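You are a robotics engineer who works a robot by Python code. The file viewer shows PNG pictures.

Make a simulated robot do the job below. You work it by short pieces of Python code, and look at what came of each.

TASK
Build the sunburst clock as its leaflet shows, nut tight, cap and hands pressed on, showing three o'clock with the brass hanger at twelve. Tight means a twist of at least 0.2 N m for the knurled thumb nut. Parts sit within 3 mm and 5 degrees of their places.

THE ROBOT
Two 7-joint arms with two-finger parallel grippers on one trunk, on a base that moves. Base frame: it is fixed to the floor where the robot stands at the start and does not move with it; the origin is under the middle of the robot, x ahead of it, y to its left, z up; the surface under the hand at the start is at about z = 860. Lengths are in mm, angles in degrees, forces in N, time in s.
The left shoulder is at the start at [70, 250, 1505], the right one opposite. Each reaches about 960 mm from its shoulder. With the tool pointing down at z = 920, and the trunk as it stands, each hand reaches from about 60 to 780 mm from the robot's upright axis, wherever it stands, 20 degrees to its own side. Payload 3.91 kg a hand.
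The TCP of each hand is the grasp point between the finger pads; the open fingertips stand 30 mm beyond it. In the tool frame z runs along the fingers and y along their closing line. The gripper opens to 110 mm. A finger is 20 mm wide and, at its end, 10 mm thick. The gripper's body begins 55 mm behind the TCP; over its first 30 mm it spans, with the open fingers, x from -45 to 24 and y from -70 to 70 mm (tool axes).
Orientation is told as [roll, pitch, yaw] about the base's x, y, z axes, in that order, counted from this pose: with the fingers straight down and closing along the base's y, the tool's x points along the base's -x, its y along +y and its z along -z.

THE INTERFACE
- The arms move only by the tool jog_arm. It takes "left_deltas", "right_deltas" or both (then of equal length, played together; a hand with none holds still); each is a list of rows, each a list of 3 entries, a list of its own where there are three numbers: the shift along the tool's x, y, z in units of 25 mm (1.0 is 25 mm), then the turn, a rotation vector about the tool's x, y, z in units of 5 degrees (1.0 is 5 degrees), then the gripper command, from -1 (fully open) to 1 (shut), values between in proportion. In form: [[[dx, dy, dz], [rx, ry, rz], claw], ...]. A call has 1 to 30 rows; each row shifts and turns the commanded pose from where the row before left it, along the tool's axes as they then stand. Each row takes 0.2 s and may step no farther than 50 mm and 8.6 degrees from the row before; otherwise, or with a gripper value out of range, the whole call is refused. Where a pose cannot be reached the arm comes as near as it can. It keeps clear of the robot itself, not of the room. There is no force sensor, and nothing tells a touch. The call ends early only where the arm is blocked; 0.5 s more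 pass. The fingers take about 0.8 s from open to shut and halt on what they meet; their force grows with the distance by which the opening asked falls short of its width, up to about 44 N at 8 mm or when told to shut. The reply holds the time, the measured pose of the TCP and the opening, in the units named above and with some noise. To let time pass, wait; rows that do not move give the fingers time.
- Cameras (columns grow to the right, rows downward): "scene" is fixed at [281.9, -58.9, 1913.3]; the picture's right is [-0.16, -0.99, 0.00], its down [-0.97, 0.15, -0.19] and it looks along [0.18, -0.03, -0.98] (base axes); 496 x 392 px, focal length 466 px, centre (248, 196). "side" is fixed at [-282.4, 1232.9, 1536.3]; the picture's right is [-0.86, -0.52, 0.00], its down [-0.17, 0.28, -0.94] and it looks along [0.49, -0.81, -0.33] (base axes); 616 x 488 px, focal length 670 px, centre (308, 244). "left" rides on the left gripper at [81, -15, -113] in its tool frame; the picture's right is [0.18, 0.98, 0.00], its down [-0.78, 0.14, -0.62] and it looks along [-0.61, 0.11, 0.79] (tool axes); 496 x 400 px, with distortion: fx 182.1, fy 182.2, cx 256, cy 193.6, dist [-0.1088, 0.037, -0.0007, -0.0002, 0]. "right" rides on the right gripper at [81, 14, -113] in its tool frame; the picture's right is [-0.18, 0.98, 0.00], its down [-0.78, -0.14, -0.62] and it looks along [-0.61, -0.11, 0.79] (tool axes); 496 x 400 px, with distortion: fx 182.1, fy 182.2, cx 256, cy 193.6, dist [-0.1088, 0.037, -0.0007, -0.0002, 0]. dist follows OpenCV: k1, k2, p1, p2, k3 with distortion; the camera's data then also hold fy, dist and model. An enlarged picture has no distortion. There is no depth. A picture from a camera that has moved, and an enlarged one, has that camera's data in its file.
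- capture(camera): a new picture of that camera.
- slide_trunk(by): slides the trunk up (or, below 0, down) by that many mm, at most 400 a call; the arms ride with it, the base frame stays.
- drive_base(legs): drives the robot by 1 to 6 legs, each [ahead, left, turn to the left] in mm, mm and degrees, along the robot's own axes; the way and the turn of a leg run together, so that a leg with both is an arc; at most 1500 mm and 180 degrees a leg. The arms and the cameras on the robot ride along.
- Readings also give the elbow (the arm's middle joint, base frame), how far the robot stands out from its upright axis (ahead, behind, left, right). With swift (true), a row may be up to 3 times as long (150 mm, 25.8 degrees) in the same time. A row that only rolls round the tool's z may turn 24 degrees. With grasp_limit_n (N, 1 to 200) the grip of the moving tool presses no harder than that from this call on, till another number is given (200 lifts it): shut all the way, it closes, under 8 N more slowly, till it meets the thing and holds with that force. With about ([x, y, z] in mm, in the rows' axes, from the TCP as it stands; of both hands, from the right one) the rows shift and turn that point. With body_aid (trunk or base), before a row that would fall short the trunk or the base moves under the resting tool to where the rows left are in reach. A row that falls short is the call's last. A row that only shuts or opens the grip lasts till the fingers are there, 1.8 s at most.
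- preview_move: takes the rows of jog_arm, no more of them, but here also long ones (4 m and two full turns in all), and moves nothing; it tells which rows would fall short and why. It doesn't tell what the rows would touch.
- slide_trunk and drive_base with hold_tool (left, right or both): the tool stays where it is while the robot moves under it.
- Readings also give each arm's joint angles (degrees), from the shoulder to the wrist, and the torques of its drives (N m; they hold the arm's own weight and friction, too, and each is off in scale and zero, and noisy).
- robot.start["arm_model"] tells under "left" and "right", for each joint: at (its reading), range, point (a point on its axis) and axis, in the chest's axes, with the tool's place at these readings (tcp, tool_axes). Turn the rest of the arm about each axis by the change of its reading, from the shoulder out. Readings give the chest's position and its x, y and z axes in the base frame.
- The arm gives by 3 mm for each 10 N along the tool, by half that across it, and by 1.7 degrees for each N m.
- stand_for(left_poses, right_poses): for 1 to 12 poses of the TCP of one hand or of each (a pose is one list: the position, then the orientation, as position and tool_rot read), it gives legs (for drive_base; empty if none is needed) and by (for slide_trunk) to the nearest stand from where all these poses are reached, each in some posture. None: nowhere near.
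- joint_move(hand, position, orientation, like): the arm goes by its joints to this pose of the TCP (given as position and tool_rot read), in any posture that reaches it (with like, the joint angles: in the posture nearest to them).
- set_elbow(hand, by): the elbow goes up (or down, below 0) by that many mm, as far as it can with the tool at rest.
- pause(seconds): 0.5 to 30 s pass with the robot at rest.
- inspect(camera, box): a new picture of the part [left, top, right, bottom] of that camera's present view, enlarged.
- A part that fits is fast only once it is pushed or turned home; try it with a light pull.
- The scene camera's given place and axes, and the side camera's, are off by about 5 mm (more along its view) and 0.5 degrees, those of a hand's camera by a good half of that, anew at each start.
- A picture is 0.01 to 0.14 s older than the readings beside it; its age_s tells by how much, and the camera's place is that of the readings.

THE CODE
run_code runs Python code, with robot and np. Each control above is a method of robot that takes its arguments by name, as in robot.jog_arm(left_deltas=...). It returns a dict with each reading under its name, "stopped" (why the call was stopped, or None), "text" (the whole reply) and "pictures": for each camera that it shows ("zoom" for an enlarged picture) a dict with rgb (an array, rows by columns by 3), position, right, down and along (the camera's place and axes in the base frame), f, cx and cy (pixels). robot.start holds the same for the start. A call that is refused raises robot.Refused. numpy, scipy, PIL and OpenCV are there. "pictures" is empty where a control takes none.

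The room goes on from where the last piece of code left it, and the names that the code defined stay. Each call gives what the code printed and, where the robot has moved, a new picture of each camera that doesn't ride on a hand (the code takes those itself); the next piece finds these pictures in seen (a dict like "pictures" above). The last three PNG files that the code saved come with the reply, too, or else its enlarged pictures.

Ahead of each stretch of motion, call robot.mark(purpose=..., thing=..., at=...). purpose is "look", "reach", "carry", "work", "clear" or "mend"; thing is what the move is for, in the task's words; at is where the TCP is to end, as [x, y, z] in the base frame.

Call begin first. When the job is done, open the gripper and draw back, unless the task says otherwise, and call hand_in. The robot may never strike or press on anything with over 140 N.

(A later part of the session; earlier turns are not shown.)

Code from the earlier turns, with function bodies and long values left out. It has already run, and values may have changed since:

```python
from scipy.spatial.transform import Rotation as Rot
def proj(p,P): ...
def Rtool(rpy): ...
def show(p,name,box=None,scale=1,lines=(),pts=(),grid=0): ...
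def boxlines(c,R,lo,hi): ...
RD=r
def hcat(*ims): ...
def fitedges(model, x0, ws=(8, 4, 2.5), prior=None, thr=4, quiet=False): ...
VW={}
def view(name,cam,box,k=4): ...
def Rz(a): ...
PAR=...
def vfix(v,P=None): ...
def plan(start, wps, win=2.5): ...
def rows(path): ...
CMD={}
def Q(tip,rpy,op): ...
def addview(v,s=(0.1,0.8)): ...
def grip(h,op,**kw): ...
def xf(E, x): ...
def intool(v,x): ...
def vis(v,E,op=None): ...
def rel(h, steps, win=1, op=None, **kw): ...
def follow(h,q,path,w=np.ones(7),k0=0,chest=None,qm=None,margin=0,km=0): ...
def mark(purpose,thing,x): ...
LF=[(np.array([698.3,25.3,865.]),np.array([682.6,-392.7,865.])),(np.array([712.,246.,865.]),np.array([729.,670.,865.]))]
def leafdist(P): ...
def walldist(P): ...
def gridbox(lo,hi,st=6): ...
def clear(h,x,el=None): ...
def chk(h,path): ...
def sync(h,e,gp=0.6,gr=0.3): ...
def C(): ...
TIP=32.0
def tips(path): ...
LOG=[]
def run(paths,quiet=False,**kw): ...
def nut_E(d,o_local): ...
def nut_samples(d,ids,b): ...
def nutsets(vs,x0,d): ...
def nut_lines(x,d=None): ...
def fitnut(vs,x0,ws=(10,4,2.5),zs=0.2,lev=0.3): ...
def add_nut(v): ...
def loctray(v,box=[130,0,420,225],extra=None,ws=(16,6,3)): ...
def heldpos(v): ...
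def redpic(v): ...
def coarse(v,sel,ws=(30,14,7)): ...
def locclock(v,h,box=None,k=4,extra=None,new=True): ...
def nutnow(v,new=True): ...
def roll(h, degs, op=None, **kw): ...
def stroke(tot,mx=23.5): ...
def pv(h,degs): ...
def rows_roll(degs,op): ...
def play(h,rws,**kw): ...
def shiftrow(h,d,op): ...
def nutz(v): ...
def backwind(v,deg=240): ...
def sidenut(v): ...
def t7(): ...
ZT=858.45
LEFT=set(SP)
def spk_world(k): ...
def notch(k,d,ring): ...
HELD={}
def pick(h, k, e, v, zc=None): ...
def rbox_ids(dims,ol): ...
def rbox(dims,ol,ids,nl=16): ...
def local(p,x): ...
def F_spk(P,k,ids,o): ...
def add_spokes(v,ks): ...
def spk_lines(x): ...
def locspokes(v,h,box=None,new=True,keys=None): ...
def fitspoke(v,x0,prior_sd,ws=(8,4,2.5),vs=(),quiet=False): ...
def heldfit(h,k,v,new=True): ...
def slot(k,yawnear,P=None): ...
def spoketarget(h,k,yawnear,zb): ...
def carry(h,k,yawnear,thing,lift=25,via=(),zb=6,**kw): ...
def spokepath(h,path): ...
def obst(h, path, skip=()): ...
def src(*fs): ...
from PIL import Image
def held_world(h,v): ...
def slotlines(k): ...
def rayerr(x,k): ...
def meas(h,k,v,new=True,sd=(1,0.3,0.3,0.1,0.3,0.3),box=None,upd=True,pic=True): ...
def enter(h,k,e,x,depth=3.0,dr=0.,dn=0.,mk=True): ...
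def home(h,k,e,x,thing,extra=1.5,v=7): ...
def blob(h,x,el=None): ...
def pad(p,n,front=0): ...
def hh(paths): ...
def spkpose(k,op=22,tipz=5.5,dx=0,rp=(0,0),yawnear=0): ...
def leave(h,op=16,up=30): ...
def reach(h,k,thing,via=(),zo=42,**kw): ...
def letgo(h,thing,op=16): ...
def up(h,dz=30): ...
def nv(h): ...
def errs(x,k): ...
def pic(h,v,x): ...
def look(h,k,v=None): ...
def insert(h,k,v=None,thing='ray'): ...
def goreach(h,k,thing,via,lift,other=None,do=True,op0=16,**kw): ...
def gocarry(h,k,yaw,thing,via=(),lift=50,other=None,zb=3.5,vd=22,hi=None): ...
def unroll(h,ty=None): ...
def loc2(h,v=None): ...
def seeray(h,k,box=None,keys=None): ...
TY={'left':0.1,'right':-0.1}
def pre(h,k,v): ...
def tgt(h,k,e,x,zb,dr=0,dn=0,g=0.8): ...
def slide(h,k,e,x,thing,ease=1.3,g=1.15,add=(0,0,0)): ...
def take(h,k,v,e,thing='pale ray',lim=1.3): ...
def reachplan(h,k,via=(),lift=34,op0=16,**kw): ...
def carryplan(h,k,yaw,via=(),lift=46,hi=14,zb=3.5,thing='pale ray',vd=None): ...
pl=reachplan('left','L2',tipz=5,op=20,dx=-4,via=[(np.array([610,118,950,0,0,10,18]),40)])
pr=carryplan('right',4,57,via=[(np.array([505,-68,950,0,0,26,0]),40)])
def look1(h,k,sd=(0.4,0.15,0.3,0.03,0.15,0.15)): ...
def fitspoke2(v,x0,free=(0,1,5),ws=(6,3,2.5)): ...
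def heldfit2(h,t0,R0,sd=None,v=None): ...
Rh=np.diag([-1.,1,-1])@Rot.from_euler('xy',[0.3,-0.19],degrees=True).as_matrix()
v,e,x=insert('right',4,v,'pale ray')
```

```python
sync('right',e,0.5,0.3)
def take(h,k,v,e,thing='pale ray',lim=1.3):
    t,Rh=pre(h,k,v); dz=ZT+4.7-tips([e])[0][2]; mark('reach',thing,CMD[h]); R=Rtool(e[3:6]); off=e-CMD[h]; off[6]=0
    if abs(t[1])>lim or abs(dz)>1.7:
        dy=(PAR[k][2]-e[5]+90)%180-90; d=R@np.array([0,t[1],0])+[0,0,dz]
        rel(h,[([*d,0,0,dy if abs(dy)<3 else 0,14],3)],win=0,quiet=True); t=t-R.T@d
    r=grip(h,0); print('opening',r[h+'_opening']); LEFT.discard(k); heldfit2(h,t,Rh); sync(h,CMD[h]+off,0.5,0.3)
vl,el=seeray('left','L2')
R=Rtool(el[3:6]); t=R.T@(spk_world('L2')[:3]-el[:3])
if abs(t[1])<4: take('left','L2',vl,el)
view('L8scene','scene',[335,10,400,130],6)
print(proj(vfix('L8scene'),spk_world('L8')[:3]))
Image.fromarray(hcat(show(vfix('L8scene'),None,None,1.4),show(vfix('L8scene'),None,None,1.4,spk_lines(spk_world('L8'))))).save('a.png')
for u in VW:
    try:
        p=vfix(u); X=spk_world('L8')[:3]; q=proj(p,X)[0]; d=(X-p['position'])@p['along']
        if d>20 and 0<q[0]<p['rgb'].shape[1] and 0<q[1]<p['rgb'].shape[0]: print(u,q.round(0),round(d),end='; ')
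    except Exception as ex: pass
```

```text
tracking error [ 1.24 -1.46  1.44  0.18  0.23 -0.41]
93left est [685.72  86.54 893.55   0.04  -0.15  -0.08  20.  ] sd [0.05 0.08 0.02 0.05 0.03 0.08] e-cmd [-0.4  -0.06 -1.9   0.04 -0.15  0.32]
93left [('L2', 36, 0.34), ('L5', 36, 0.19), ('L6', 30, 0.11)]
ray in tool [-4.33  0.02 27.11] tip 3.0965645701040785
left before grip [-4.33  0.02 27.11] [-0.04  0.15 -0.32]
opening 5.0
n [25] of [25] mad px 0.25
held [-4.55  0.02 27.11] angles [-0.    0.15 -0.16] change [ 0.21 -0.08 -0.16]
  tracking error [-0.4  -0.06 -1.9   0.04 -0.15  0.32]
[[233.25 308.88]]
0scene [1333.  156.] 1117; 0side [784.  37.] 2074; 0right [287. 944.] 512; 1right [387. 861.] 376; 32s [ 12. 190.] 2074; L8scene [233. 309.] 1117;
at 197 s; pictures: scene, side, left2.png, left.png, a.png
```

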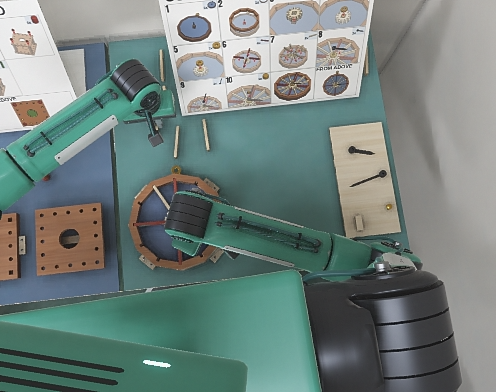

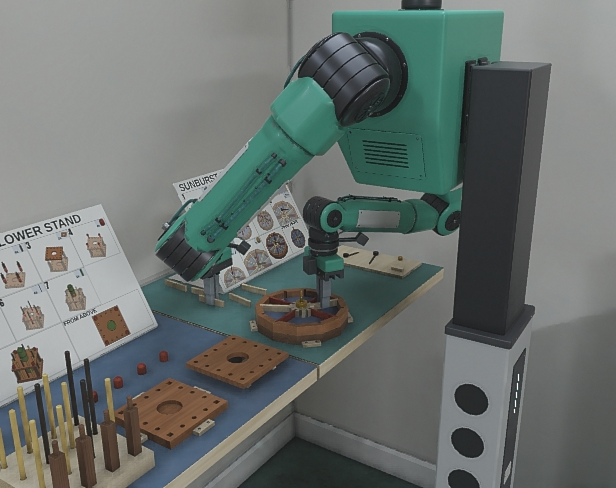

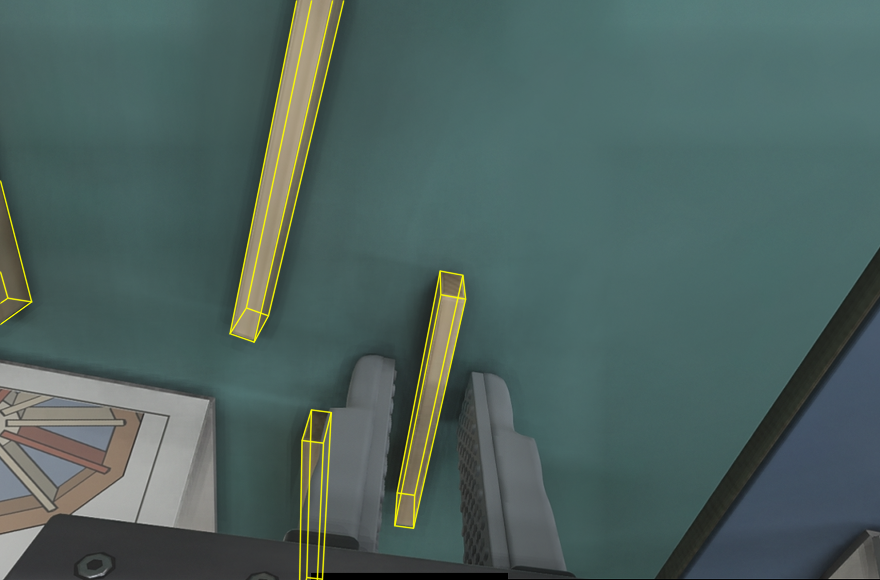

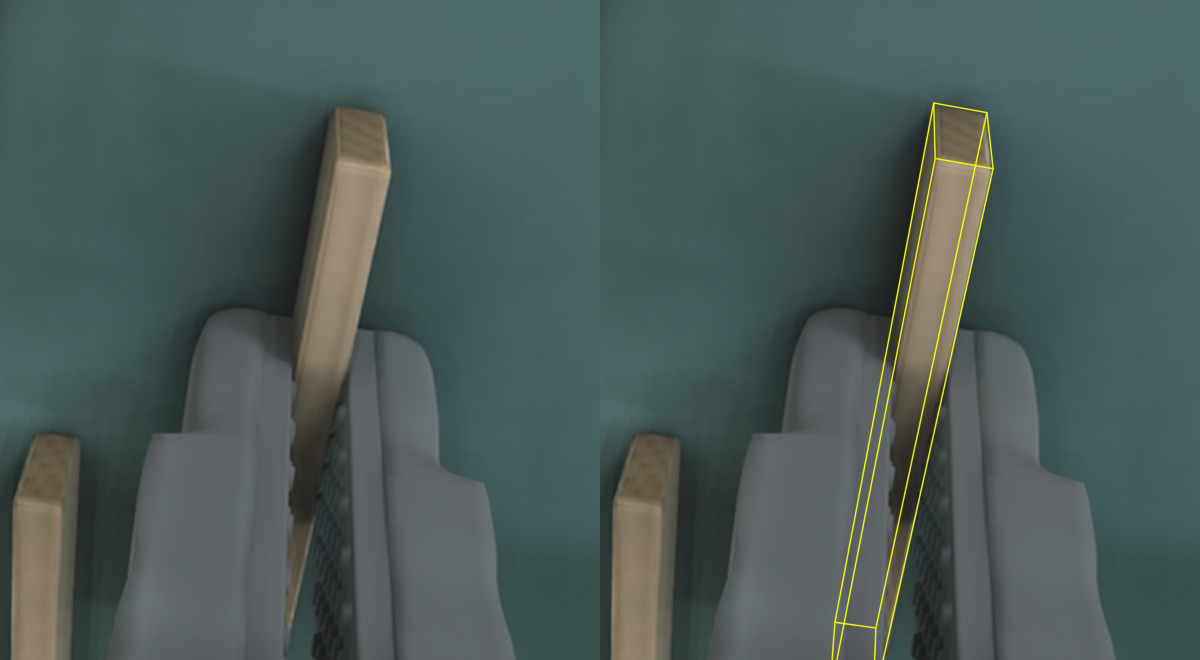

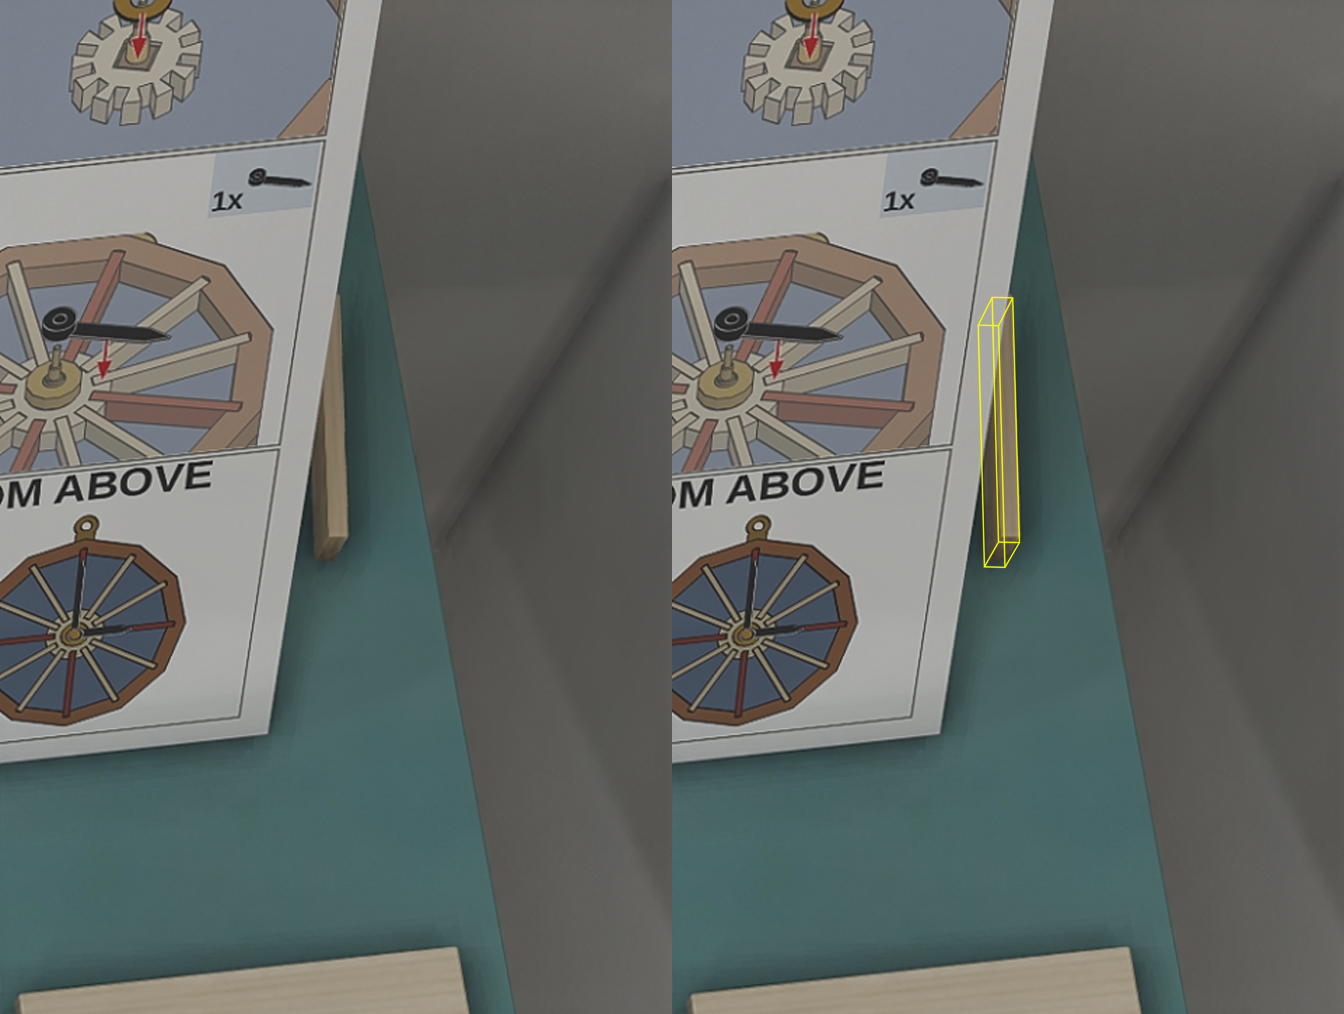

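```python
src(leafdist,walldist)
x,d=fitspoke2('L8scene',np.r_[771,-427,ZT+8,0,0,-10.2],ws=(5,3,2)); print(x)
ims=[]
for u in('L8scene','1right','0right'):
    p=vfix(u); q=proj(p,x[:3])[0]; s=150 if u!='0right' else 100; ims.append(show(p,None,[q[0]-s,q[1]-s,q[0]+s,q[1]+s],220/s,spk_lines(x)))
Image.fromarray(hcat(*ims)).save('a.png')
for dx in(-26,-20,-12,-4):
    print('dx',dx)
    for pit in(-15,-20,-25,-30,-35,-40,-45):
        row=[]
        for ro in(0,5,10,15,20):
            t=spkpose('L8',op=18,tipz=4+10*np.sin(np.radians(-pit)),dx=dx,rp=(ro,pit)); c=clear('right',t); R=Rtool(t[3:6]); cam=(t[:3]+R@[92,14,-125])[2]-30-ZT
            row.append('%4.0f%4.0f%4.0f%4.0f%4.0f|'%(c['fing'],c['body'],c['flange'],c['wrist'],cam))
        print(pit,*row)
print(t,R[:,2])
```

```text
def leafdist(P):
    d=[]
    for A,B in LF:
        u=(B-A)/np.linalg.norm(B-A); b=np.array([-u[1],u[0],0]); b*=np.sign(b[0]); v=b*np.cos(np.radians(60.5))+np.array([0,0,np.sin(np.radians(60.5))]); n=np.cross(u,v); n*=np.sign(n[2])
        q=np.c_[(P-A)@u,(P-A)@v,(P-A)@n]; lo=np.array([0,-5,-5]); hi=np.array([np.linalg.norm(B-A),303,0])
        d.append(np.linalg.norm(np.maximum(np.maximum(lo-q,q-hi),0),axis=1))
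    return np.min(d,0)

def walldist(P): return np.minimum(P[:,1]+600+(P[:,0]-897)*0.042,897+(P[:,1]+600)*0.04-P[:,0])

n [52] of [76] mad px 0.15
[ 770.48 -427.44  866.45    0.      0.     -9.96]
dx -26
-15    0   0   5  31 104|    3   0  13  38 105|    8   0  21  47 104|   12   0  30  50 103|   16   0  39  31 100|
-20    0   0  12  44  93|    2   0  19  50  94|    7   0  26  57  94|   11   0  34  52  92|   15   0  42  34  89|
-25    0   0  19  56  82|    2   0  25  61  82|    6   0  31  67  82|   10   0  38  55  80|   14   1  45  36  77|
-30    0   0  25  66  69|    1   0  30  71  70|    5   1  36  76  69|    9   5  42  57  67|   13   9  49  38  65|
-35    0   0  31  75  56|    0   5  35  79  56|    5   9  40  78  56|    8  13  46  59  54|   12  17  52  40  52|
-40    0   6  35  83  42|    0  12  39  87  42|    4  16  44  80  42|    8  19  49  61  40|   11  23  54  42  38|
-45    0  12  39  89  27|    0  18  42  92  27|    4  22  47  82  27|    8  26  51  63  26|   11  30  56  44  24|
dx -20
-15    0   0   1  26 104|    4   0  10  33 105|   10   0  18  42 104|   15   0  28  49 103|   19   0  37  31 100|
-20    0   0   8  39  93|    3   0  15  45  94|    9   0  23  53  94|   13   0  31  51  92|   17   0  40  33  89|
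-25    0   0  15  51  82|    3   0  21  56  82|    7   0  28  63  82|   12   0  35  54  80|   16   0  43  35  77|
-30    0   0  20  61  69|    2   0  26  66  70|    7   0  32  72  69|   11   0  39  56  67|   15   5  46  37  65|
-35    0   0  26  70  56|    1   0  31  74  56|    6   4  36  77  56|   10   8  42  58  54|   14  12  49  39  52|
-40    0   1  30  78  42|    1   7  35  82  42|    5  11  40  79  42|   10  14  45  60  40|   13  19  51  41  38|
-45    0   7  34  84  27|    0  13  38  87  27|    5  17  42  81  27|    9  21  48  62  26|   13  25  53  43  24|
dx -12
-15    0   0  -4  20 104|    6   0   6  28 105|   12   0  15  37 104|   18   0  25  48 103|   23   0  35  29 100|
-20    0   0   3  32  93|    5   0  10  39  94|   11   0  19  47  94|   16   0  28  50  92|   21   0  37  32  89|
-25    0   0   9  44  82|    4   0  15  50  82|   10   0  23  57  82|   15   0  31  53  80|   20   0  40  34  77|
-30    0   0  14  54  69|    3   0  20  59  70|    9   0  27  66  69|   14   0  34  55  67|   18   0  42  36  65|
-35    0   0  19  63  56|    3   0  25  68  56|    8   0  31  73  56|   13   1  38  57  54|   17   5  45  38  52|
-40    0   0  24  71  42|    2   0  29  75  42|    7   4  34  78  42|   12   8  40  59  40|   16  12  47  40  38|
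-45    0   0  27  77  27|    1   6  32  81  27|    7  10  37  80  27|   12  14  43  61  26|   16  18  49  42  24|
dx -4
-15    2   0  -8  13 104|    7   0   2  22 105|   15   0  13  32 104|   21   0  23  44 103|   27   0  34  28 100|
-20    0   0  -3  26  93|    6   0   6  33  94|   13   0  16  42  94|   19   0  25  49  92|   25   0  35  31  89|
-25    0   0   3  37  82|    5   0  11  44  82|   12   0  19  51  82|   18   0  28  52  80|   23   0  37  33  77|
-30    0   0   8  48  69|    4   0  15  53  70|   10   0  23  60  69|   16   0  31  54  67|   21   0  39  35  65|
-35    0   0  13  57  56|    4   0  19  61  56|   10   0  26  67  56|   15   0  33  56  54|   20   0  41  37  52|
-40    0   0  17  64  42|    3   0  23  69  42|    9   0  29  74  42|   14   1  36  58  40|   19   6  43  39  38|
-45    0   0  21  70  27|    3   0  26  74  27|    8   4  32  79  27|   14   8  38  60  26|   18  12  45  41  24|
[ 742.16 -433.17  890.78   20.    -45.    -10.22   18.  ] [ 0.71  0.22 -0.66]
at 197 s; pictures: a.png
```

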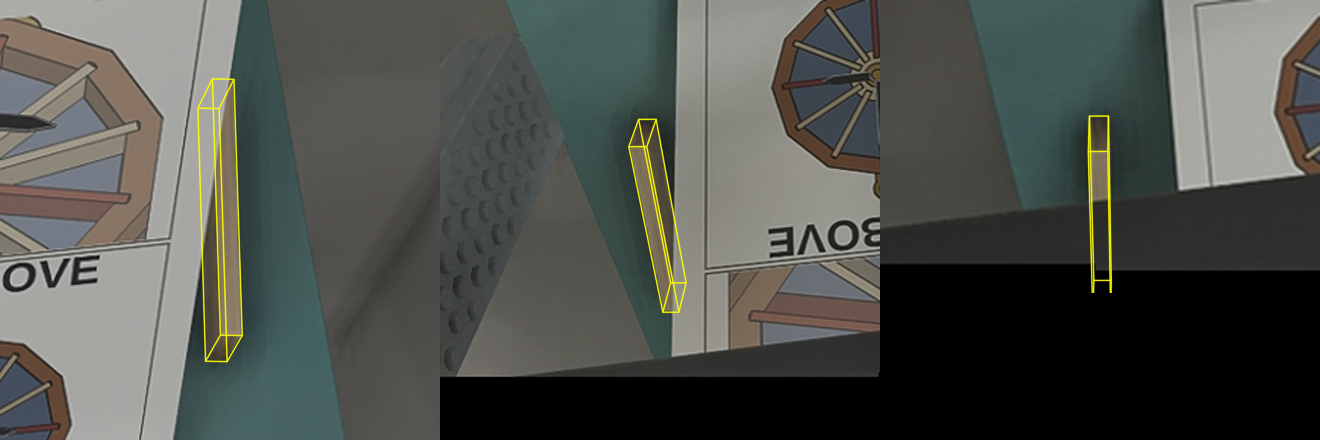

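```python
PAR['L8'][:]=[770.48,-427.44,-9.96]
view('gb','side',[170,190,370,320],5); p=vfix('gb'); L=[]
for h,e_ in(('right',e),('left',el)):
    R=Rtool(e_[3:6]); L+=boxlines(e_[:3],R,np.array([-45,-63,-105]),np.array([24,63,-55]))
Image.fromarray(np.vstack([show(p,None,None,1.2),show(p,None,None,1.2,L)])).save('a.png')
view('gb2','scene',[100,50,240,270],5); p=vfix('gb2'); Image.fromarray(hcat(show(p,None,None,1),show(p,None,None,1,L))).save('b.png')
print(robot.start['arm_model']['right'])
```

```text
{'at': [10.12, 36.59, -9.58, 111.52, 40.63, -111.0, 21.58], 'range': [[-66.0, 170.0], [-23.0, 147.0], [-147.0, 147.0], [2.0, 144.0], [-164.0, 164.0], [-115.0, 115.0], [-172.0, 172.0]], 'point': [[64.8, -173.6, 0.7], [64.8, -249.2, 0.7], [82.1, -320.8, -94.1], [142.1, -485.1, -313.6], [254.6, -454.6, -284.7], [472.5, -368.3, -193.4], [472.8, -368.3, -248.4]], 'axis': [[0.0, -1.0, 0.0005], [-0.9838, -0.0001, -0.1791], [0.1438, -0.5965, -0.7896], [0.0585, -0.7914, 0.6085], [0.8663, 0.3432, 0.363], [0.3675, -0.93, 0.0024], [0.0055, -0.0004, -1.0]], 'slides': [False, False, False, False, False, False, False], 'tcp': [473.6, -368.3, -383.4], 'tool_axes': [[-1.0, 0.0003, -0.0055], [0.0003, 1.0, -0.0004], [0.0055, -0.0004, -1.0]]}
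at 197 s; pictures: a.png, b.png
```

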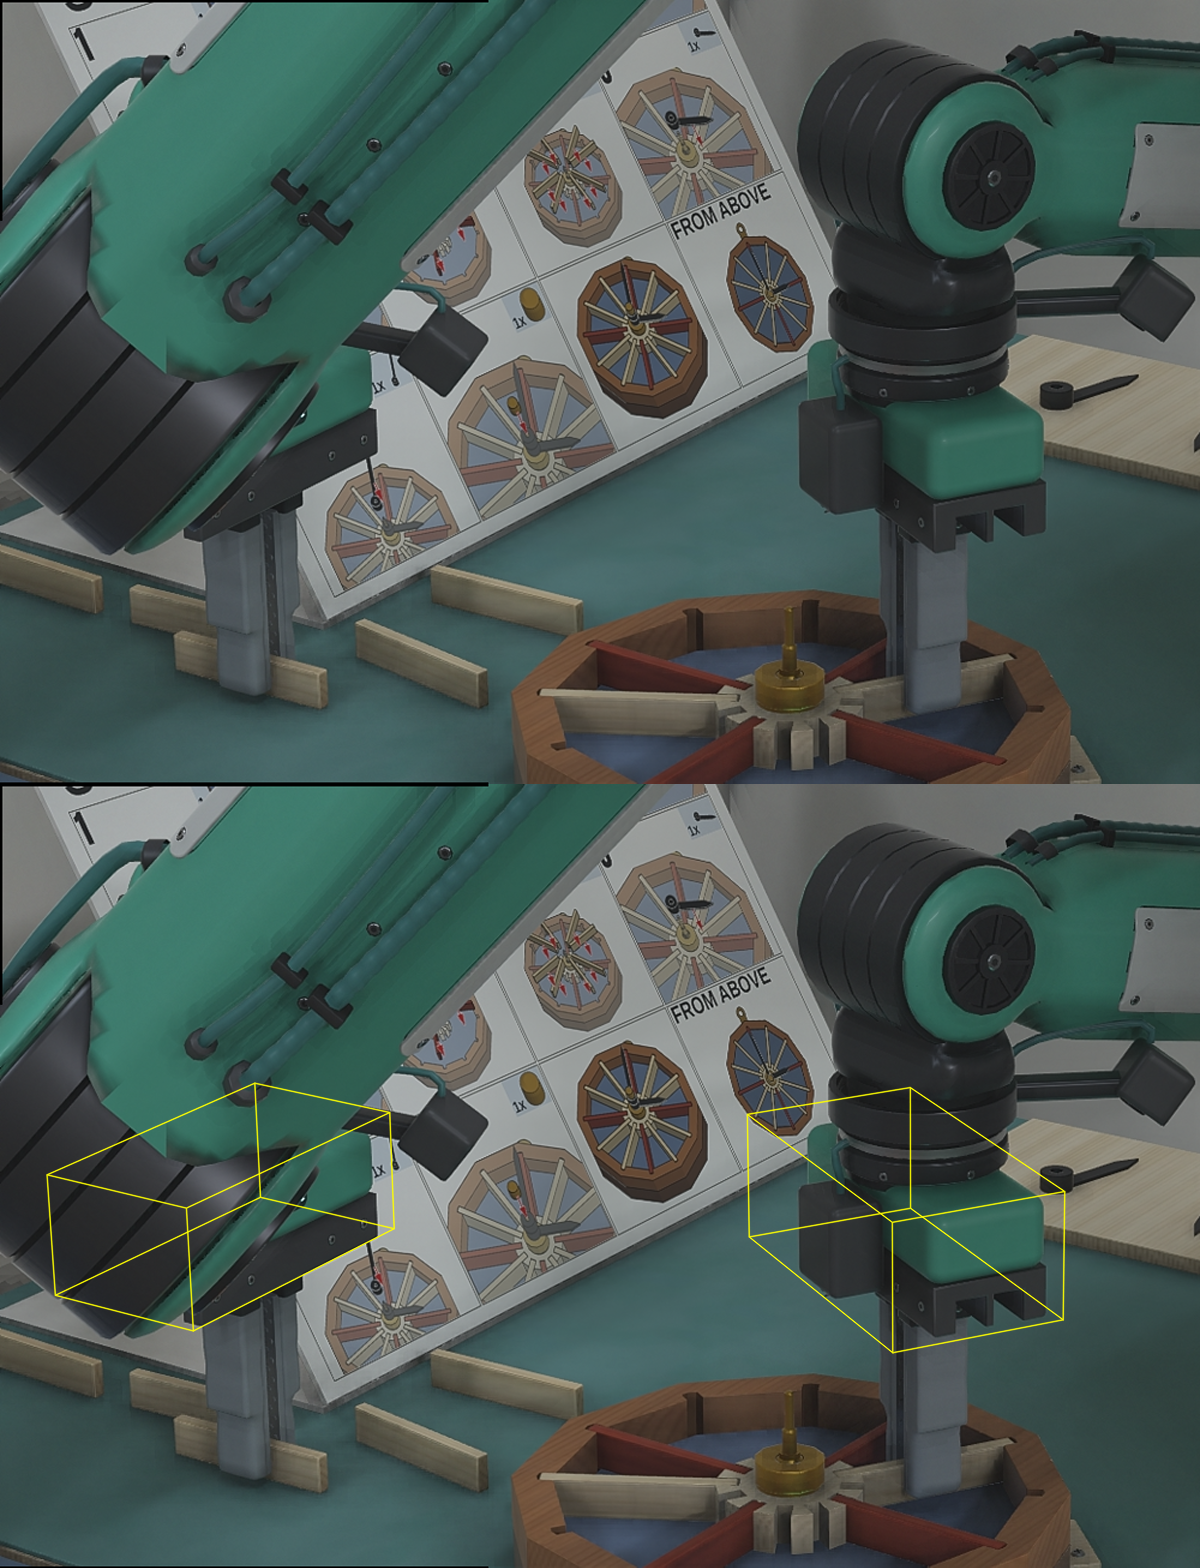

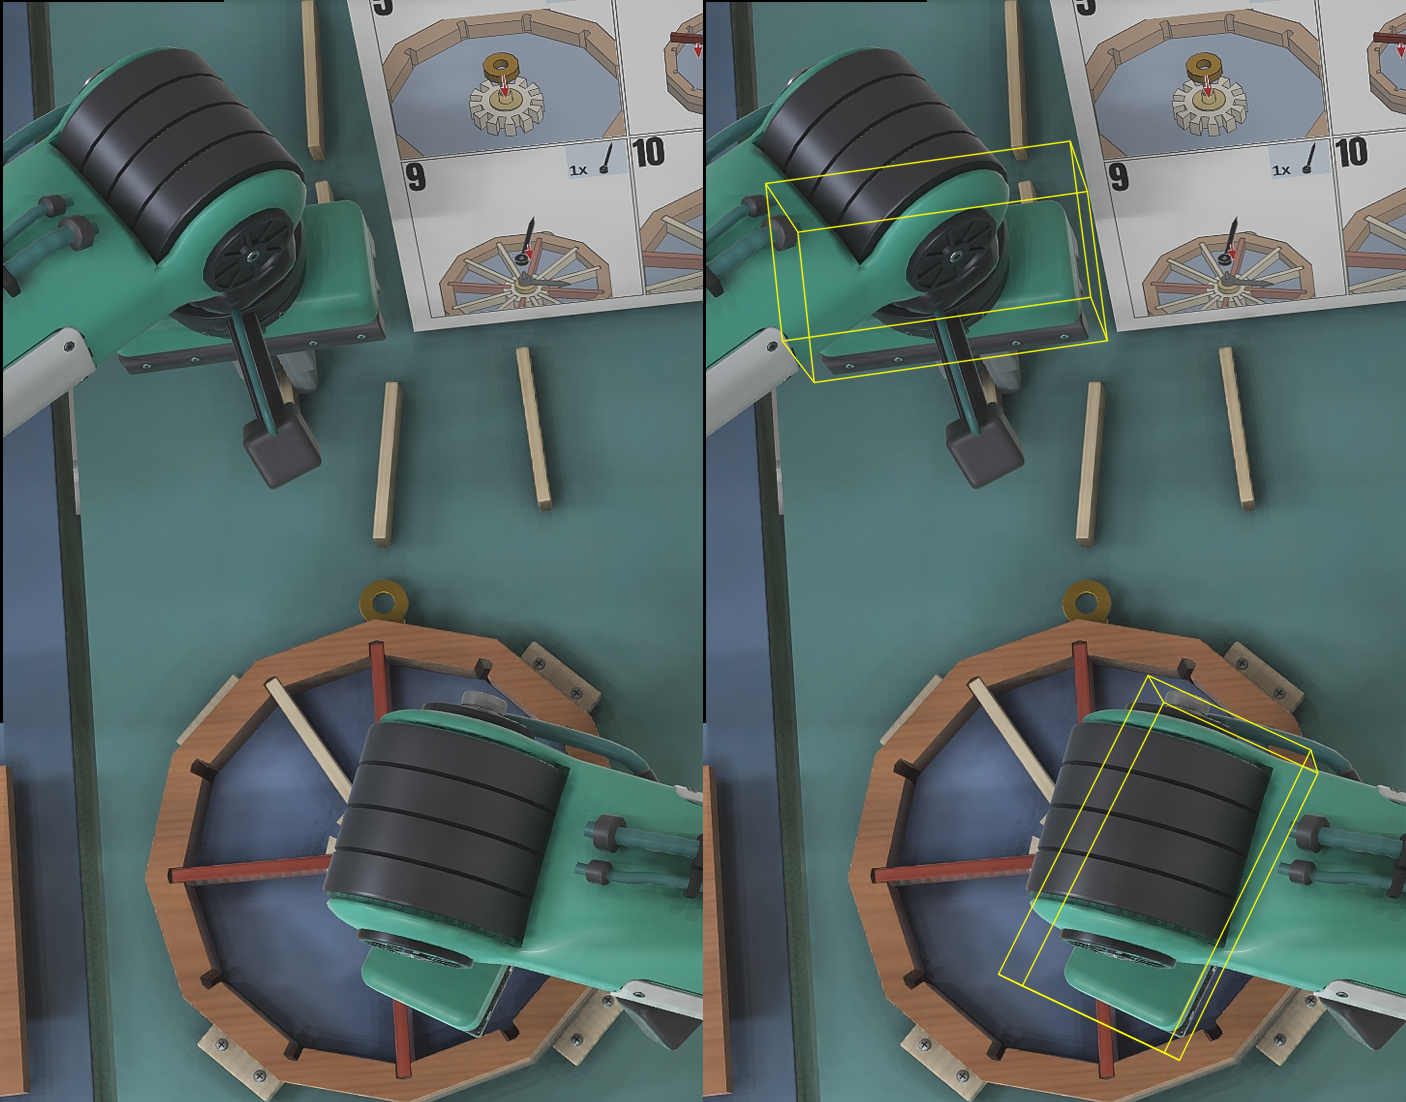

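```python
MAIN=gridbox([-24,-63,-103],[24,63,-55],9); CONN=gridbox([-45,-22,-103],[-22,22,-56],5)
HULL=np.vstack([np.linspace([-24,s*63,z],[-45,s*22,z],8) for s in(-1,1) for z in np.linspace(-103,-55,5)])
def clear(h,x,el=None):
    R=Rtool(x[3:6]); c=x[:3]; o=x[6]/2; sy=-1 if h=='left' else 1
    parts={'fing':(np.vstack([gridbox([-10,-o-10,8],[10,o+10,32],6),gridbox([-11,-o-15,-55],[11,o+15,8],12)]),0),'body':(np.vstack([MAIN,CONN]),0),'hull':(HULL,0),
      'flange':(gridbox([0,0,-150],[0,0,-105]),42),'cam':(gridbox([45,14.5*sy,-128],[92,14.5*sy,-125]),30),'wrist':(np.array([[0,0,-190.]]),72)}
    out={}
    for k,(Pp,rr) in parts.items():
        Pw=Pp@R.T+c; out[k]=min(leafdist(Pw).min(),walldist(Pw).min())-rr
    if el is not None:
        w=c-190*R[:,2]; Pw=w+(el-w)*np.linspace(0.1,1,20)[:,None]; out['arm']=min(leafdist(Pw).min(),walldist(Pw).min())-62
    return out
def table(h,k,dxs,pits,ros,op=18):
    for dx in dxs:
        print(k,'dx',dx,'rolls',ros)
        for pit in pits:
            row=[]
            for ro in ros:
                t=spkpose(k,op=op,tipz=4+7*np.sin(np.radians(-pit)),dx=dx,rp=(ro,pit)); c=clear(h,t)
                row.append('%4.0f%4.0f%4.0f%4.0f|'%(c['fing'],c['body'],c['hull'],c['wrist']))
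            print('%3d'%pit,*row)
table('right','L8',(-18,-12,-6),(-15,-20,-25,-30,-35),(10,15,18,21,24))
table('left','L3',(-16,-10),(0,-10,-15,-20),(0,-10))
table('left','L4',(-10,0),(0,-10),(-15,-20,-25,-30))
Image.fromarray(np.zeros((8,8,3),np.uint8)).save('n.png')
```

```text
L8 dx -18 rolls (10, 15, 18, 21, 24)
-15   14   0   0  40|   19   0   0  48|   22   0   0  37|   24   0   5  26|   26   5   7  15|
-20   12   0   0  50|   17   0   1  50|   20   0   0  39|   22   0   0  28|   25   5   5  17|
-25   11   0   0  60|   16   0   0  53|   19   3   1  41|   21   5   5  30|   23   8   8  19|
-30   10   3   0  69|   15   7   4  55|   17   9   7  43|   20  12  10  32|   22  14  14  21|
-35   10   9   4  76|   14  12   9  57|   16  15  12  45|   19  17  16  34|   22  20  19  23|
L8 dx -12 rolls (10, 15, 18, 21, 24)
-15   15   0   0  36|   21   0   0  47|   24   0   3  36|   27   0   6  25|   30   5  11  14|
-20   14   0   0  46|   19   0   0  49|   22   0   0  38|   26   0   2  27|   28   5   6  16|
-25   13   0   0  55|   18   0   0  52|   21   0   0  41|   24   0   0  29|   26   5   5  19|
-30   11   0   0  64|   17   2   0  54|   20   4   3  43|   22   7   6  32|   25   9   9  21|
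-35   11   4   0  72|   16   8   5  56|   19  10   8  45|   21  13  11  34|   24  15  15  23|
L8 dx -6 rolls (10, 15, 18, 21, 24)
-15   17   0   0  32|   23   0   1  44|   27   0   4  35|   30   0  10  24|   33   5  14  13|
-20   15   0   0  42|   22   0   2  49|   25   0   0  37|   28   0   5  26|   31   5   9  16|
-25   14   0   0  51|   20   0   0  51|   23   0   2  40|   26   0   0  29|   29   5   6  18|
-30   13   0   0  60|   19   0   0  53|   22   0   0  42|   25   2   2  31|   28   6   6  20|
-35   13   0   0  67|   18   3   0  55|   21   5   4  44|   24   8   7  33|   27  10  10  22|
L3 dx -16 rolls (0, -10)
  0    8   0   0  23|   13   4   0  42|
-10    8  13   4  53|   13  20  13  68|
-15    9  15  12  67|   14  28  21  80|
-20    9  21  19  80|   13  34  28  91|
L3 dx -10 rolls (0, -10)
  0    9   0   0  18|   13   0   0  39|
-10    8   8   1  48|   13  15   9  63|
-15    8  13   7  62|   13  23  16  75|
-20    8  17  14  75|   13  30  23  87|
L4 dx -10 rolls (-15, -20, -25, -30)
  0   60  14  50  22|   65  24  54  28|   71  32  55  18|   76  38  55   1|
-10   51   8  27  28|   57  16  34  38|   64  23  44  20|   70  31  54   2|
L4 dx 0 rolls (-15, -20, -25, -30)
  0   67  20  46  19|   72  29  46  18|   77  38  45  18|   80  45  45   3|
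-10   57  10  35  26|   63  20  41  37|   69  28  49  18|   75  35  58   1|
at 197 s; pictures: n.png
```

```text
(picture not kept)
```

```python
def lowtip(x,rr=2.5):
    R=Rtool(x[3:6]); o=x[6]/2; P_=np.array([[a*(10-rr),b*(o+10-rr),TIP-rr] for a in(-1,1) for b in(-1,1)]); return (P_@R.T+x[:3])[:,2].min()-rr
def spkpose(k,op=22,tipz=5.5,dx=0,rp=(0,0),yawnear=0,hz=10):
    # tipz: height of the lowest fingertip corner over the table; the pads' middle plane meets the ray at hz
    y=PAR[k][2]+180*round((yawnear-PAR[k][2])/180); u=Rz(y)[:2,0]; n=Rz(y)[:2,1]
    R=Rz(y)@Rot.from_euler('yx',rp[::-1],degrees=True).as_matrix(); rpy=Rot.from_matrix(R).as_euler('xyz',degrees=True); rpy[2]+=360*round((y-rpy[2])/360)
    t=Q([*(PAR[k][:2]+dx*u),ZT+hz],rpy,op); dz=ZT+tipz-lowtip(t); t[2]+=dz; t[:2]-=n*dz*np.tan(np.radians(rp[0])); return t
def table(h,k,dxs,pits,ros,op=16):
    for dx in dxs:
        print(k,'dx',dx,'rolls',ros)
        for pit in pits:
            row=[]
            for ro in ros:
                t=spkpose(k,op=op,tipz=2.5,dx=dx,rp=(ro,pit)); c=clear(h,t); R=Rtool(t[3:6]); padlow=min((t[:3]+R@[s*9,0,TIP-1])[2] for s in(-1,1))-ZT
                row.append('%4.0f%4.0f%4.0f%4.0f%5.1f|'%(c['fing'],c['body'],c['hull'],c['wrist'],padlow))
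            print('%3d'%pit,*row)
table('right','L8',(-24,-18,-12),(-25,-30,-35,-40),(0,5,10,15,20,25))
Image.fromarray(np.zeros((8,8,3),np.uint8)).save('n.png')
```

```text
L8 dx -24 rolls (0, 5, 10, 15, 20, 25)
-25    0   0   0  52  3.0|    5   0   0  57  4.4|    9   0   0  64  5.7|   13   3   1  59  7.1|   17   7   6  42  8.4|   20  12  12  25  9.7|
-30    0   0   0  62  3.0|    4   2   0  67  4.3|    8   6   2  73  5.7|   11  10   7  63  7.0|   15  13  12  47  8.4|   19  17  17  31  9.7|
-35    1   4   0  71  2.9|    4   8   4  75  4.3|    7  12   8  80  5.6|   10  15  12  68  7.0|   14  18  17  53  8.3|   17  22  22  37  9.7|
-40    1   8   7  79  2.9|    4  13  10  82  4.2|    6  17  14  87  5.6|    9  20  18  73  7.0|   13  23  22  58  8.3|   16  27  27  44  9.6|
L8 dx -18 rolls (0, 5, 10, 15, 20, 25)
-25    2   0   0  47  3.0|    6   0   0  52  4.4|   10   0   0  60  5.7|   15   0   0  58  7.1|   19   2   2  41  8.4|   23  10  10  24  9.7|
-30    1   0   0  57  3.0|    5   0   0  62  4.3|    9   1   0  68  5.7|   14   4   2  63  7.0|   17   8   7  46  8.4|   21  13  13  30  9.7|
-35    0   0   0  66  2.9|    4   3   0  70  4.3|    8   7   4  76  5.6|   12  10   8  67  7.0|   15  13  12  52  8.3|   19  17  17  36  9.7|
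-40    0   4   2  74  2.9|    3   8   5  77  4.2|    7  12   9  82  5.6|   11  15  13  72  7.0|   14  18  17  58  8.3|   18  22  22  43  9.6|
L8 dx -12 rolls (0, 5, 10, 15, 20, 25)
-25    1   0   0  42  3.0|    7   0   0  48  4.4|   12   0   0  55  5.7|   16   0   1  58  7.1|   21   0   0  40  8.4|   25   8  10  24  9.7|
-30    1   0   0  52  3.0|    6   0   0  57  4.3|   10   0   0  64  5.7|   15   0   0  62  7.0|   20   3   3  46  8.4|   23  10  10  29  9.7|
-35    2   0   1  61  2.9|    5   0   0  66  4.3|    9   2   0  71  5.6|   13   5   2  67  7.0|   18   8   7  51  8.3|   21  13  13  36  9.7|
-40    2   0   0  69  2.9|    4   3   1  73  4.2|    8   7   4  77  5.6|   12  10   8  71  7.0|   16  13  12  57  8.3|   19  17  17  42  9.6|
at 197 s; pictures: n.png
```

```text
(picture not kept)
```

```python
G8=spkpose('L8',op=17,tipz=2.5,dx=-17,rp=(17,-36)); R8=Rtool(G8[3:6]); P8=G8.copy(); P8[:3]-=22*R8[:,2]; print(G8,P8,lowtip(P8)-ZT,clear('right',G8))
A8=G8.copy(); A8[:3]-=75*R8[:,2]
s=CMD['right'].copy(); s[6]=16; b=s.copy(); b[2]+=36
pr=plan(s,[(b,20),(np.array([500,-200,965,0,-5,5,17]),42),(A8,40),(P8,16)],2); o=chk('right',pr); obst('right',pr[2:])
print(pr.round(0)); print(o[:,:11].round(0))
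pl=pad(carryplan('left',10,57),0,2); hh({'left':pl,'right':pr}); print(len(pl),len(pr))
print('camera low',min((x[:3]+Rtool(x[3:6])@[92,14,-125])[2]-30 for x in pr))
print(robot.preview_move(right_deltas=rows(pr))['text'])
Image.fromarray(np.zeros((8,8,3),np.uint8)).save('n.png')
```

```text
[ 733.8  -429.29  895.17   20.7   -34.2   -21.95   17.  ] [ 720.16 -432.18  912.19   20.7   -34.2   -21.95   17.  ] 19.520669586265058 {'fing': np.float64(12.952801895628996), 'body': np.float64(11.554527736432041), 'hull': np.float64(9.537359469830598), 'flange': np.float64(40.76260903335344), 'cam': np.float64(75.74073590213854), 'wrist': np.float64(61.95973271660111)}
right elbow y [-317. -317. -324. -345. -370. -392. -412. -429. -443. -457. -472. -483. -490. -494. -496. -496. -494. -490. -483. -476. -470. -468.] 
  end q [  1.  44. -11.  85.  52. -41.  16.] swivel -61.0 q min [ -10.   20.  -63.   85.   16. -106.   11.] max [  8.  50.  -6. 127.  52. -41.  39.]
  clear {'fing': 13, 'body': 32, 'hull': 30, 'flange': 59, 'cam': 96, 'wrist': 54, 'arm': 12} lowest tip 887.4
  over {'ring': 6.8, 'hanger': 31.8, 'L8': 9.8}
[[ 416.   16.  921.   -0.    0.   57.   16.]
 [ 416.   16.  926.   -0.    0.   57.   16.]
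 [ 416.   16.  940.   -0.    0.   57.   16.]
 [ 420.    6.  954.   -0.    0.   54.   16.]
 [ 430.  -19.  958.   -0.   -1.   48.   16.]
 [ 442.  -50.  959.   -0.   -1.   41.   16.]
 [ 454.  -80.  961.   -0.   -2.   34.   16.]
 [ 466. -111.  962.   -0.   -3.   26.   17.]
 [ 477. -142.  963.   -0.   -4.   19.   17.]
 [ 489. -173.  964.   -0.   -4.   12.   17.]
 [ 505. -203.  964.    1.   -6.    5.   17.]
 [ 527. -234.  963.    3.   -9.    1.   17.]
 [ 551. -265.  962.    6.  -13.   -2.   17.]
 [ 575. -296.  960.    8.  -17.   -6.   17.]
 [ 600. -327.  959.   11.  -21.   -9.   17.]
 [ 624. -358.  957.   14.  -24.  -13.   17.]
 [ 648. -389.  956.   16.  -28.  -16.   17.]
 [ 672. -419.  954.   19.  -32.  -20.   17.]
 [ 690. -435.  948.   20.  -34.  -22.   17.]
 [ 701. -436.  936.   21.  -34.  -22.   17.]
 [ 710. -434.  924.   21.  -34.  -22.   17.]
 [ 718. -433.  915.   21.  -34.  -22.   17.]
 [ 720. -432.  912.   21.  -34.  -22.   17.]]
[[   7.   20.  -63.  118.   16. -103.   11.  268. -317. 1057.  -23.]
 [   8.   20.  -63.  120.   16. -105.   12.  274. -317. 1058.  -23.]
 [   8.   22.  -62.  123.   18. -106.   14.  276. -324. 1060.  -25.]
 [   7.   25.  -59.  125.   19. -105.   18.  270. -345. 1067.  -28.]
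 [   6.   28.  -55.  126.   21. -103.   22.  261. -370. 1077.  -31.]
 [   4.   32.  -50.  127.   23. -101.   26.  251. -392. 1088.  -36.]
 [   2.   35.  -45.  127.   25.  -99.   29.  240. -412. 1099.  -40.]
 [   0.   38.  -40.  127.   26.  -97.   33.  230. -429. 1110.  -44.]
 [  -2.   40.  -35.  127.   28.  -95.   37.  219. -443. 1120.  -48.]
 [  -4.   43.  -30.  126.   30.  -91.   39.  210. -457. 1132.  -52.]
 [  -6.   45.  -25.  124.   33.  -85.   39.  201. -472. 1145.  -57.]
 [  -8.   47.  -20.  121.   36.  -77.   37.  194. -483. 1157.  -61.]
 [  -9.   49.  -16.  117.   39.  -70.   35.  188. -490. 1166.  -64.]
 [ -10.   49.  -12.  113.   41.  -64.   33.  186. -494. 1171.  -65.]
 [ -10.   50.  -10.  108.   44.  -58.   30.  186. -496. 1172.  -66.]
 [ -10.   49.   -8.  103.   47.  -52.   27.  189. -496. 1172.  -67.]
 [  -8.   49.   -6.   98.   50.  -46.   23.  196. -494. 1169.  -66.]
 [  -6.   48.   -7.   94.   52.  -43.   20.  206. -490. 1164.  -65.]
 [  -3.   47.   -8.   90.   52.  -42.   19.  216. -483. 1157.  -64.]
 [  -1.   45.  -10.   88.   52.  -41.   17.  227. -476. 1150.  -62.]
 [   0.   44.  -11.   85.   52.  -41.   16.  235. -470. 1145.  -61.]
 [   1.   44.  -11.   85.   52.  -41.   16.  237. -468. 1143.  -61.]]
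left elbow y [389. 392. 396. 402. 410. 418. 424. 430. 435. 439. 443. 446. 448. 450. 451.] 
  end q [  19.   24.  -66.  115.   27. -100.  127.] swivel 38.0 q min [  18.   15.  -70.   79.   27. -102.   57.] max [ 42.  24. -64. 116.  44. -84. 127.]
  clear {'fing': 49, 'body': 34, 'hull': 31, 'flange': 59, 'cam': 107, 'wrist': 65, 'arm': 109} lowest tip 862.5
  over {'hanger': 28.5, 'ring': 3.5, 'nut': -7.5}
hand to hand [ 80  80  85 103 115 117 102  98 113 143 173 205 241 279 310 340 370 388 394 396 393 392]
18 23
camera low 931.2757364061771
every row is in reach
at 197 s; pictures: scene, side, n.png
```

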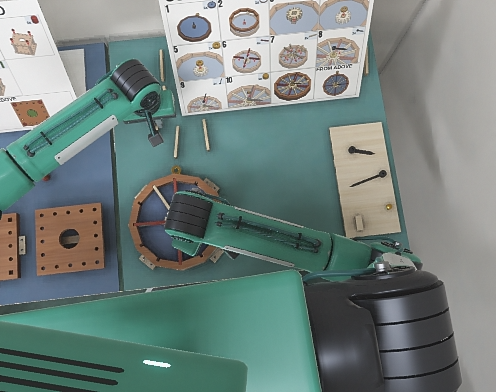

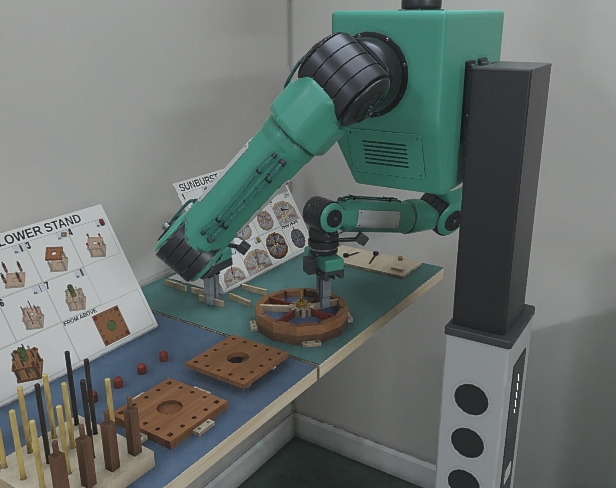

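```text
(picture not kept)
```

```python
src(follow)
res=[]
for via in([[560,-120,965,0,0,-5]],[[600,-150,965,0,0,-20]],[[560,-120,965,0,0,-30]],[[500,-60,965,0,0,-10],[600,-330,960,0,-15,-30]],[[600,-150,965,0,-25,-5]],[[600,-150,965,15,0,-5]],[[600,-150,965,-15,0,-5]],[[600,-200,965,0,-34,-22]],[[600,-200,965,0,10,-22]],[[600,-200,965,20,-34,-22]],[[600,-200,965,20,-10,-22]],[[600,-200,965,20,-10,20]],[[600,-200,965,0,-34,20]],[[620,-380,960,0,0,-22]]):
    p=plan(s,[(b,20)]+[(np.r_[w,17],42) for w in via]+[(A8,40),(P8,16)],2); o=follow('right',RD['right_joint angles'],p,margin=19,km=0.1); print(via,len(p),'min y',o[:,8].min().round(0),'end',o[-1,7:11].round(0))
print(len(LOG))
for L in LOG[-60:]:
    if L['h']=='right' and len(L['path'])>10:
        print(L['path'][-1][:6].round(0),'real',np.round(L['rd']['right_elbow']),*[(mg,km,follow('right',L['q0'],L['path'],margin=mg,km=km)[-1,8].round(0)) for mg,km in((19,0.1),)])
Image.fromarray(np.zeros((8,8,3),np.uint8)).save('n.png')
```

```text
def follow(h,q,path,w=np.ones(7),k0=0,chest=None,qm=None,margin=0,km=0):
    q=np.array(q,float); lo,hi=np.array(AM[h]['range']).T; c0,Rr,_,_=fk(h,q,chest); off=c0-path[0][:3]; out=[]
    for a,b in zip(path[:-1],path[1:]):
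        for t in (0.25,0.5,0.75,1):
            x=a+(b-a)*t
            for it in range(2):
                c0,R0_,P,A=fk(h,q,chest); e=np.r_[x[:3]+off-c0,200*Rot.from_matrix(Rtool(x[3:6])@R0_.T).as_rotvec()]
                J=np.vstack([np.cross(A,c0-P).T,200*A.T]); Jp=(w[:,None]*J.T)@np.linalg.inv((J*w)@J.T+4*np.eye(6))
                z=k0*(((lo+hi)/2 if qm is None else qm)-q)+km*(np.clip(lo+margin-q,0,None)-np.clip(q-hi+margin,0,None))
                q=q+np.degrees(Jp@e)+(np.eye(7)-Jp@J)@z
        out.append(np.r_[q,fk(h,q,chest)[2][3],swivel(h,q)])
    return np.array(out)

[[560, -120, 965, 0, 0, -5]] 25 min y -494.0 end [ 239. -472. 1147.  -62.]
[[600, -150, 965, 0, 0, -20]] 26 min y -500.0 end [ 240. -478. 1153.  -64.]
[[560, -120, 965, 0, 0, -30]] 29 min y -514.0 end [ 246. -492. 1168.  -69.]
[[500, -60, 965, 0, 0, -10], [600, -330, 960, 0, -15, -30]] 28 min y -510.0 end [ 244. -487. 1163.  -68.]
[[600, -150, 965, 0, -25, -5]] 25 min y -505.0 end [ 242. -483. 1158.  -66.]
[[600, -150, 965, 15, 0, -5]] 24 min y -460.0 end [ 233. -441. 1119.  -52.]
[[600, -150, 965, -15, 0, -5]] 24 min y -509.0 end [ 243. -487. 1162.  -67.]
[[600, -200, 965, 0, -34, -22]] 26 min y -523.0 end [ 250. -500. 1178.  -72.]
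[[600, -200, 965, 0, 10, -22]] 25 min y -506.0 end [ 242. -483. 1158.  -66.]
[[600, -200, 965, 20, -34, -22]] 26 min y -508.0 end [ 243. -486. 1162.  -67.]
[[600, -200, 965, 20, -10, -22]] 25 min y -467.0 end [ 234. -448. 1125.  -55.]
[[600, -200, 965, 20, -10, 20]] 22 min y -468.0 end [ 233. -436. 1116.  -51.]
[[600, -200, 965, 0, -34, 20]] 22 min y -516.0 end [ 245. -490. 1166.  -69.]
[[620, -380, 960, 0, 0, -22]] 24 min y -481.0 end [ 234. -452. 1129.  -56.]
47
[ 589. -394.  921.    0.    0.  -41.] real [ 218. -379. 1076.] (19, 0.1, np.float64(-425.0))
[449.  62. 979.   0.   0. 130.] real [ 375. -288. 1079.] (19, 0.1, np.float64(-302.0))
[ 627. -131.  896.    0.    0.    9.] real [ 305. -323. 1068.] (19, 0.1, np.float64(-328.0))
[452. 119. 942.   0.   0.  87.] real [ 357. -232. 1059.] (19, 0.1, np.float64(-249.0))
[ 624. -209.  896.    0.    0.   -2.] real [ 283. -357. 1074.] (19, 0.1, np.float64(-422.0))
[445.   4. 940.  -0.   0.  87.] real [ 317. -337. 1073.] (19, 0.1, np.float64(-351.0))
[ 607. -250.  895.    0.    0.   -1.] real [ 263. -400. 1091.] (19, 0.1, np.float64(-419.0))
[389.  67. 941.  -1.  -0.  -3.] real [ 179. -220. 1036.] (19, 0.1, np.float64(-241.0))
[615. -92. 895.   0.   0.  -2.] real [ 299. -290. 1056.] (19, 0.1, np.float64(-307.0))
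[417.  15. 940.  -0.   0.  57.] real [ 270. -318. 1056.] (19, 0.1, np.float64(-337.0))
at 197 s; pictures: n.png
```

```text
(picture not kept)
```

```python
for via in([[560,-150,965,18,-3,25]],[[580,-220,965,22,-5,15]],[[580,-220,965,22,-10,10]],[[600,-250,965,24,-8,8]],[[560,-180,965,22,-5,10]]):
    p=plan(s,[(b,20)]+[(np.r_[w,17],44) for w in via]+[(A8,44),(P8,16)],2); o=follow('right',RD['right_joint angles'],p,margin=19,km=0.1); print(via,len(p),'min y',o[:,8].min().round(0),'end',o[-1,7:11].round(0))
pr=plan(s,[(b,20),(np.array([580,-220,965,22,-7,12,17]),44),(A8,44),(P8,16)],2); o=chk('right',pr); obst('right',pr[2:]); hh({'left':pl,'right':pr})
print(np.round([[clear('right',x)[k] for k in('fing','body','hull')] for x in pr[-8:]]).T)
Image.fromarray(np.zeros((8,8,3),np.uint8)).save('n.png')
```

```text
[[560, -150, 965, 18, -3, 25]] 21 min y -464.0 end [ 232. -433. 1113.  -50.]
[[580, -220, 965, 22, -5, 15]] 21 min y -469.0 end [ 232. -433. 1113.  -50.]
[[580, -220, 965, 22, -10, 10]] 21 min y -470.0 end [ 233. -438. 1117.  -52.]
[[600, -250, 965, 24, -8, 8]] 21 min y -469.0 end [ 232. -434. 1114.  -50.]
[[560, -180, 965, 22, -5, 10]] 22 min y -462.0 end [ 232. -435. 1114.  -51.]
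right elbow y [-317. -317. -326. -351. -379. -404. -423. -439. -450. -459. -466. -469. -469. -465. -460. -454. -447. -441. -437. -435.] 
  end q [ -0.  37.  -2.  85.  49. -46.   9.] swivel -51.0 q min [  -8.   20.  -63.   85.   16. -106.    9.] max [  8.  44.   1. 123.  59. -46.  16.]
  clear {'fing': 13, 'body': 32, 'hull': 30, 'flange': 59, 'cam': 96, 'wrist': 53, 'arm': 40} lowest tip 887.4
  over {'ring': 6.5, 'hanger': 31.5, 'L8': 9.8}
hand to hand [ 80  80  82  97 107 102 103 128 165 210 246 283 322 353 376 389 386 381 378 376]
[[49. 31. 17. 18. 18. 14. 13. 13.]
 [94. 89. 83. 73. 60. 46. 35. 32.]
 [93. 90. 82. 72. 59. 44. 34. 30.]]
at 197 s; pictures: n.png
```

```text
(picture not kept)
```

```python
letgo('right','pale ray'); mark('carry','pale ray',pl[-1]-[0,0,19.5,0,0,0,0]); r=run({'left':pl,'right':pr})
v,e,x=look('left',10)
v8=nv('right'); view(v8,'right',[100,0,400,225],4); addview(v8); p=vfix(v8)
A,B=LF[0]; print(LF)
def leaflines():
    L=[]
    for A,B in LF:
        u=(B-A)/np.linalg.norm(B-A); b=np.array([-u[1],u[0],0]); b*=np.sign(b[0]); w=b*np.cos(np.radians(60.5))+np.array([0,0,np.sin(np.radians(60.5))])
        L+=[(np.linspace(B,B+120*w,20),(0,255,255)),(np.linspace(A,A+120*w,20),(0,255,255)),(np.linspace(A,B,40),(0,255,255))]
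    return L
def front(p,Ls): 
    out=[]
    for L in Ls:
        P_,c=(L if isinstance(L,tuple) else (L,(255,255,0))); P_=np.array(P_); P_=P_[(P_-p['position'])@p['along']>30]
        if len(P_)>1: out.append((P_,c))
    return out
show(p,'a.png',None,1,front(p,spk_lines(spk_world('L8'))+leaflines()))
```

```text
opened 15.8
20 rows
t 202.4 stopped None chest [147.5, 54.4, 1434.2] out [603.0, 290.0, 464.0, 563.0]
  left [476.5, 105.8, 939.1] [-0.1, -0.2, 56.9] op 5.0 q [16.3, 22.7, -63.1, 115.4, 25.0, -101.1, 124.7] el [328.4, 443.6, 1077.1] tq [8.73, 0.37, 2.81, 6.82, -0.05, -0.01, 0.08]
  right [719.1, -431.7, 908.6] [21.0, -34.0, -22.2] op 16.5 q [-0.3, 33.7, 1.4, 84.4, 47.6, -48.5, 5.8] el [231.5, -419.3, 1101.2] tq [6.33, 10.94, 6.84, 5.19, 0.12, 0.59, 0.06]
95left e [478.65 104.24 939.06  -0.09  -0.11  56.87] e-cmd [ 1.05 -2.27 -0.54] ring [448.68  63.08  -3.48] j4 6.82 95left [('ringo', 55, 0.12), ('hub', 36, 0.17)]
 ray vs slot 10: radial -1.41, lateral inner -2.20 outer -2.16, bottom over ring top inner 2.99 outer 2.93, roll -0.09
[(array([698.3,  25.3, 865. ]), array([ 682.6, -392.7,  865. ])), (array([712., 246., 865.]), array([729., 670., 865.]))]
at 202 s; pictures: scene, side, left.png, a.png
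```

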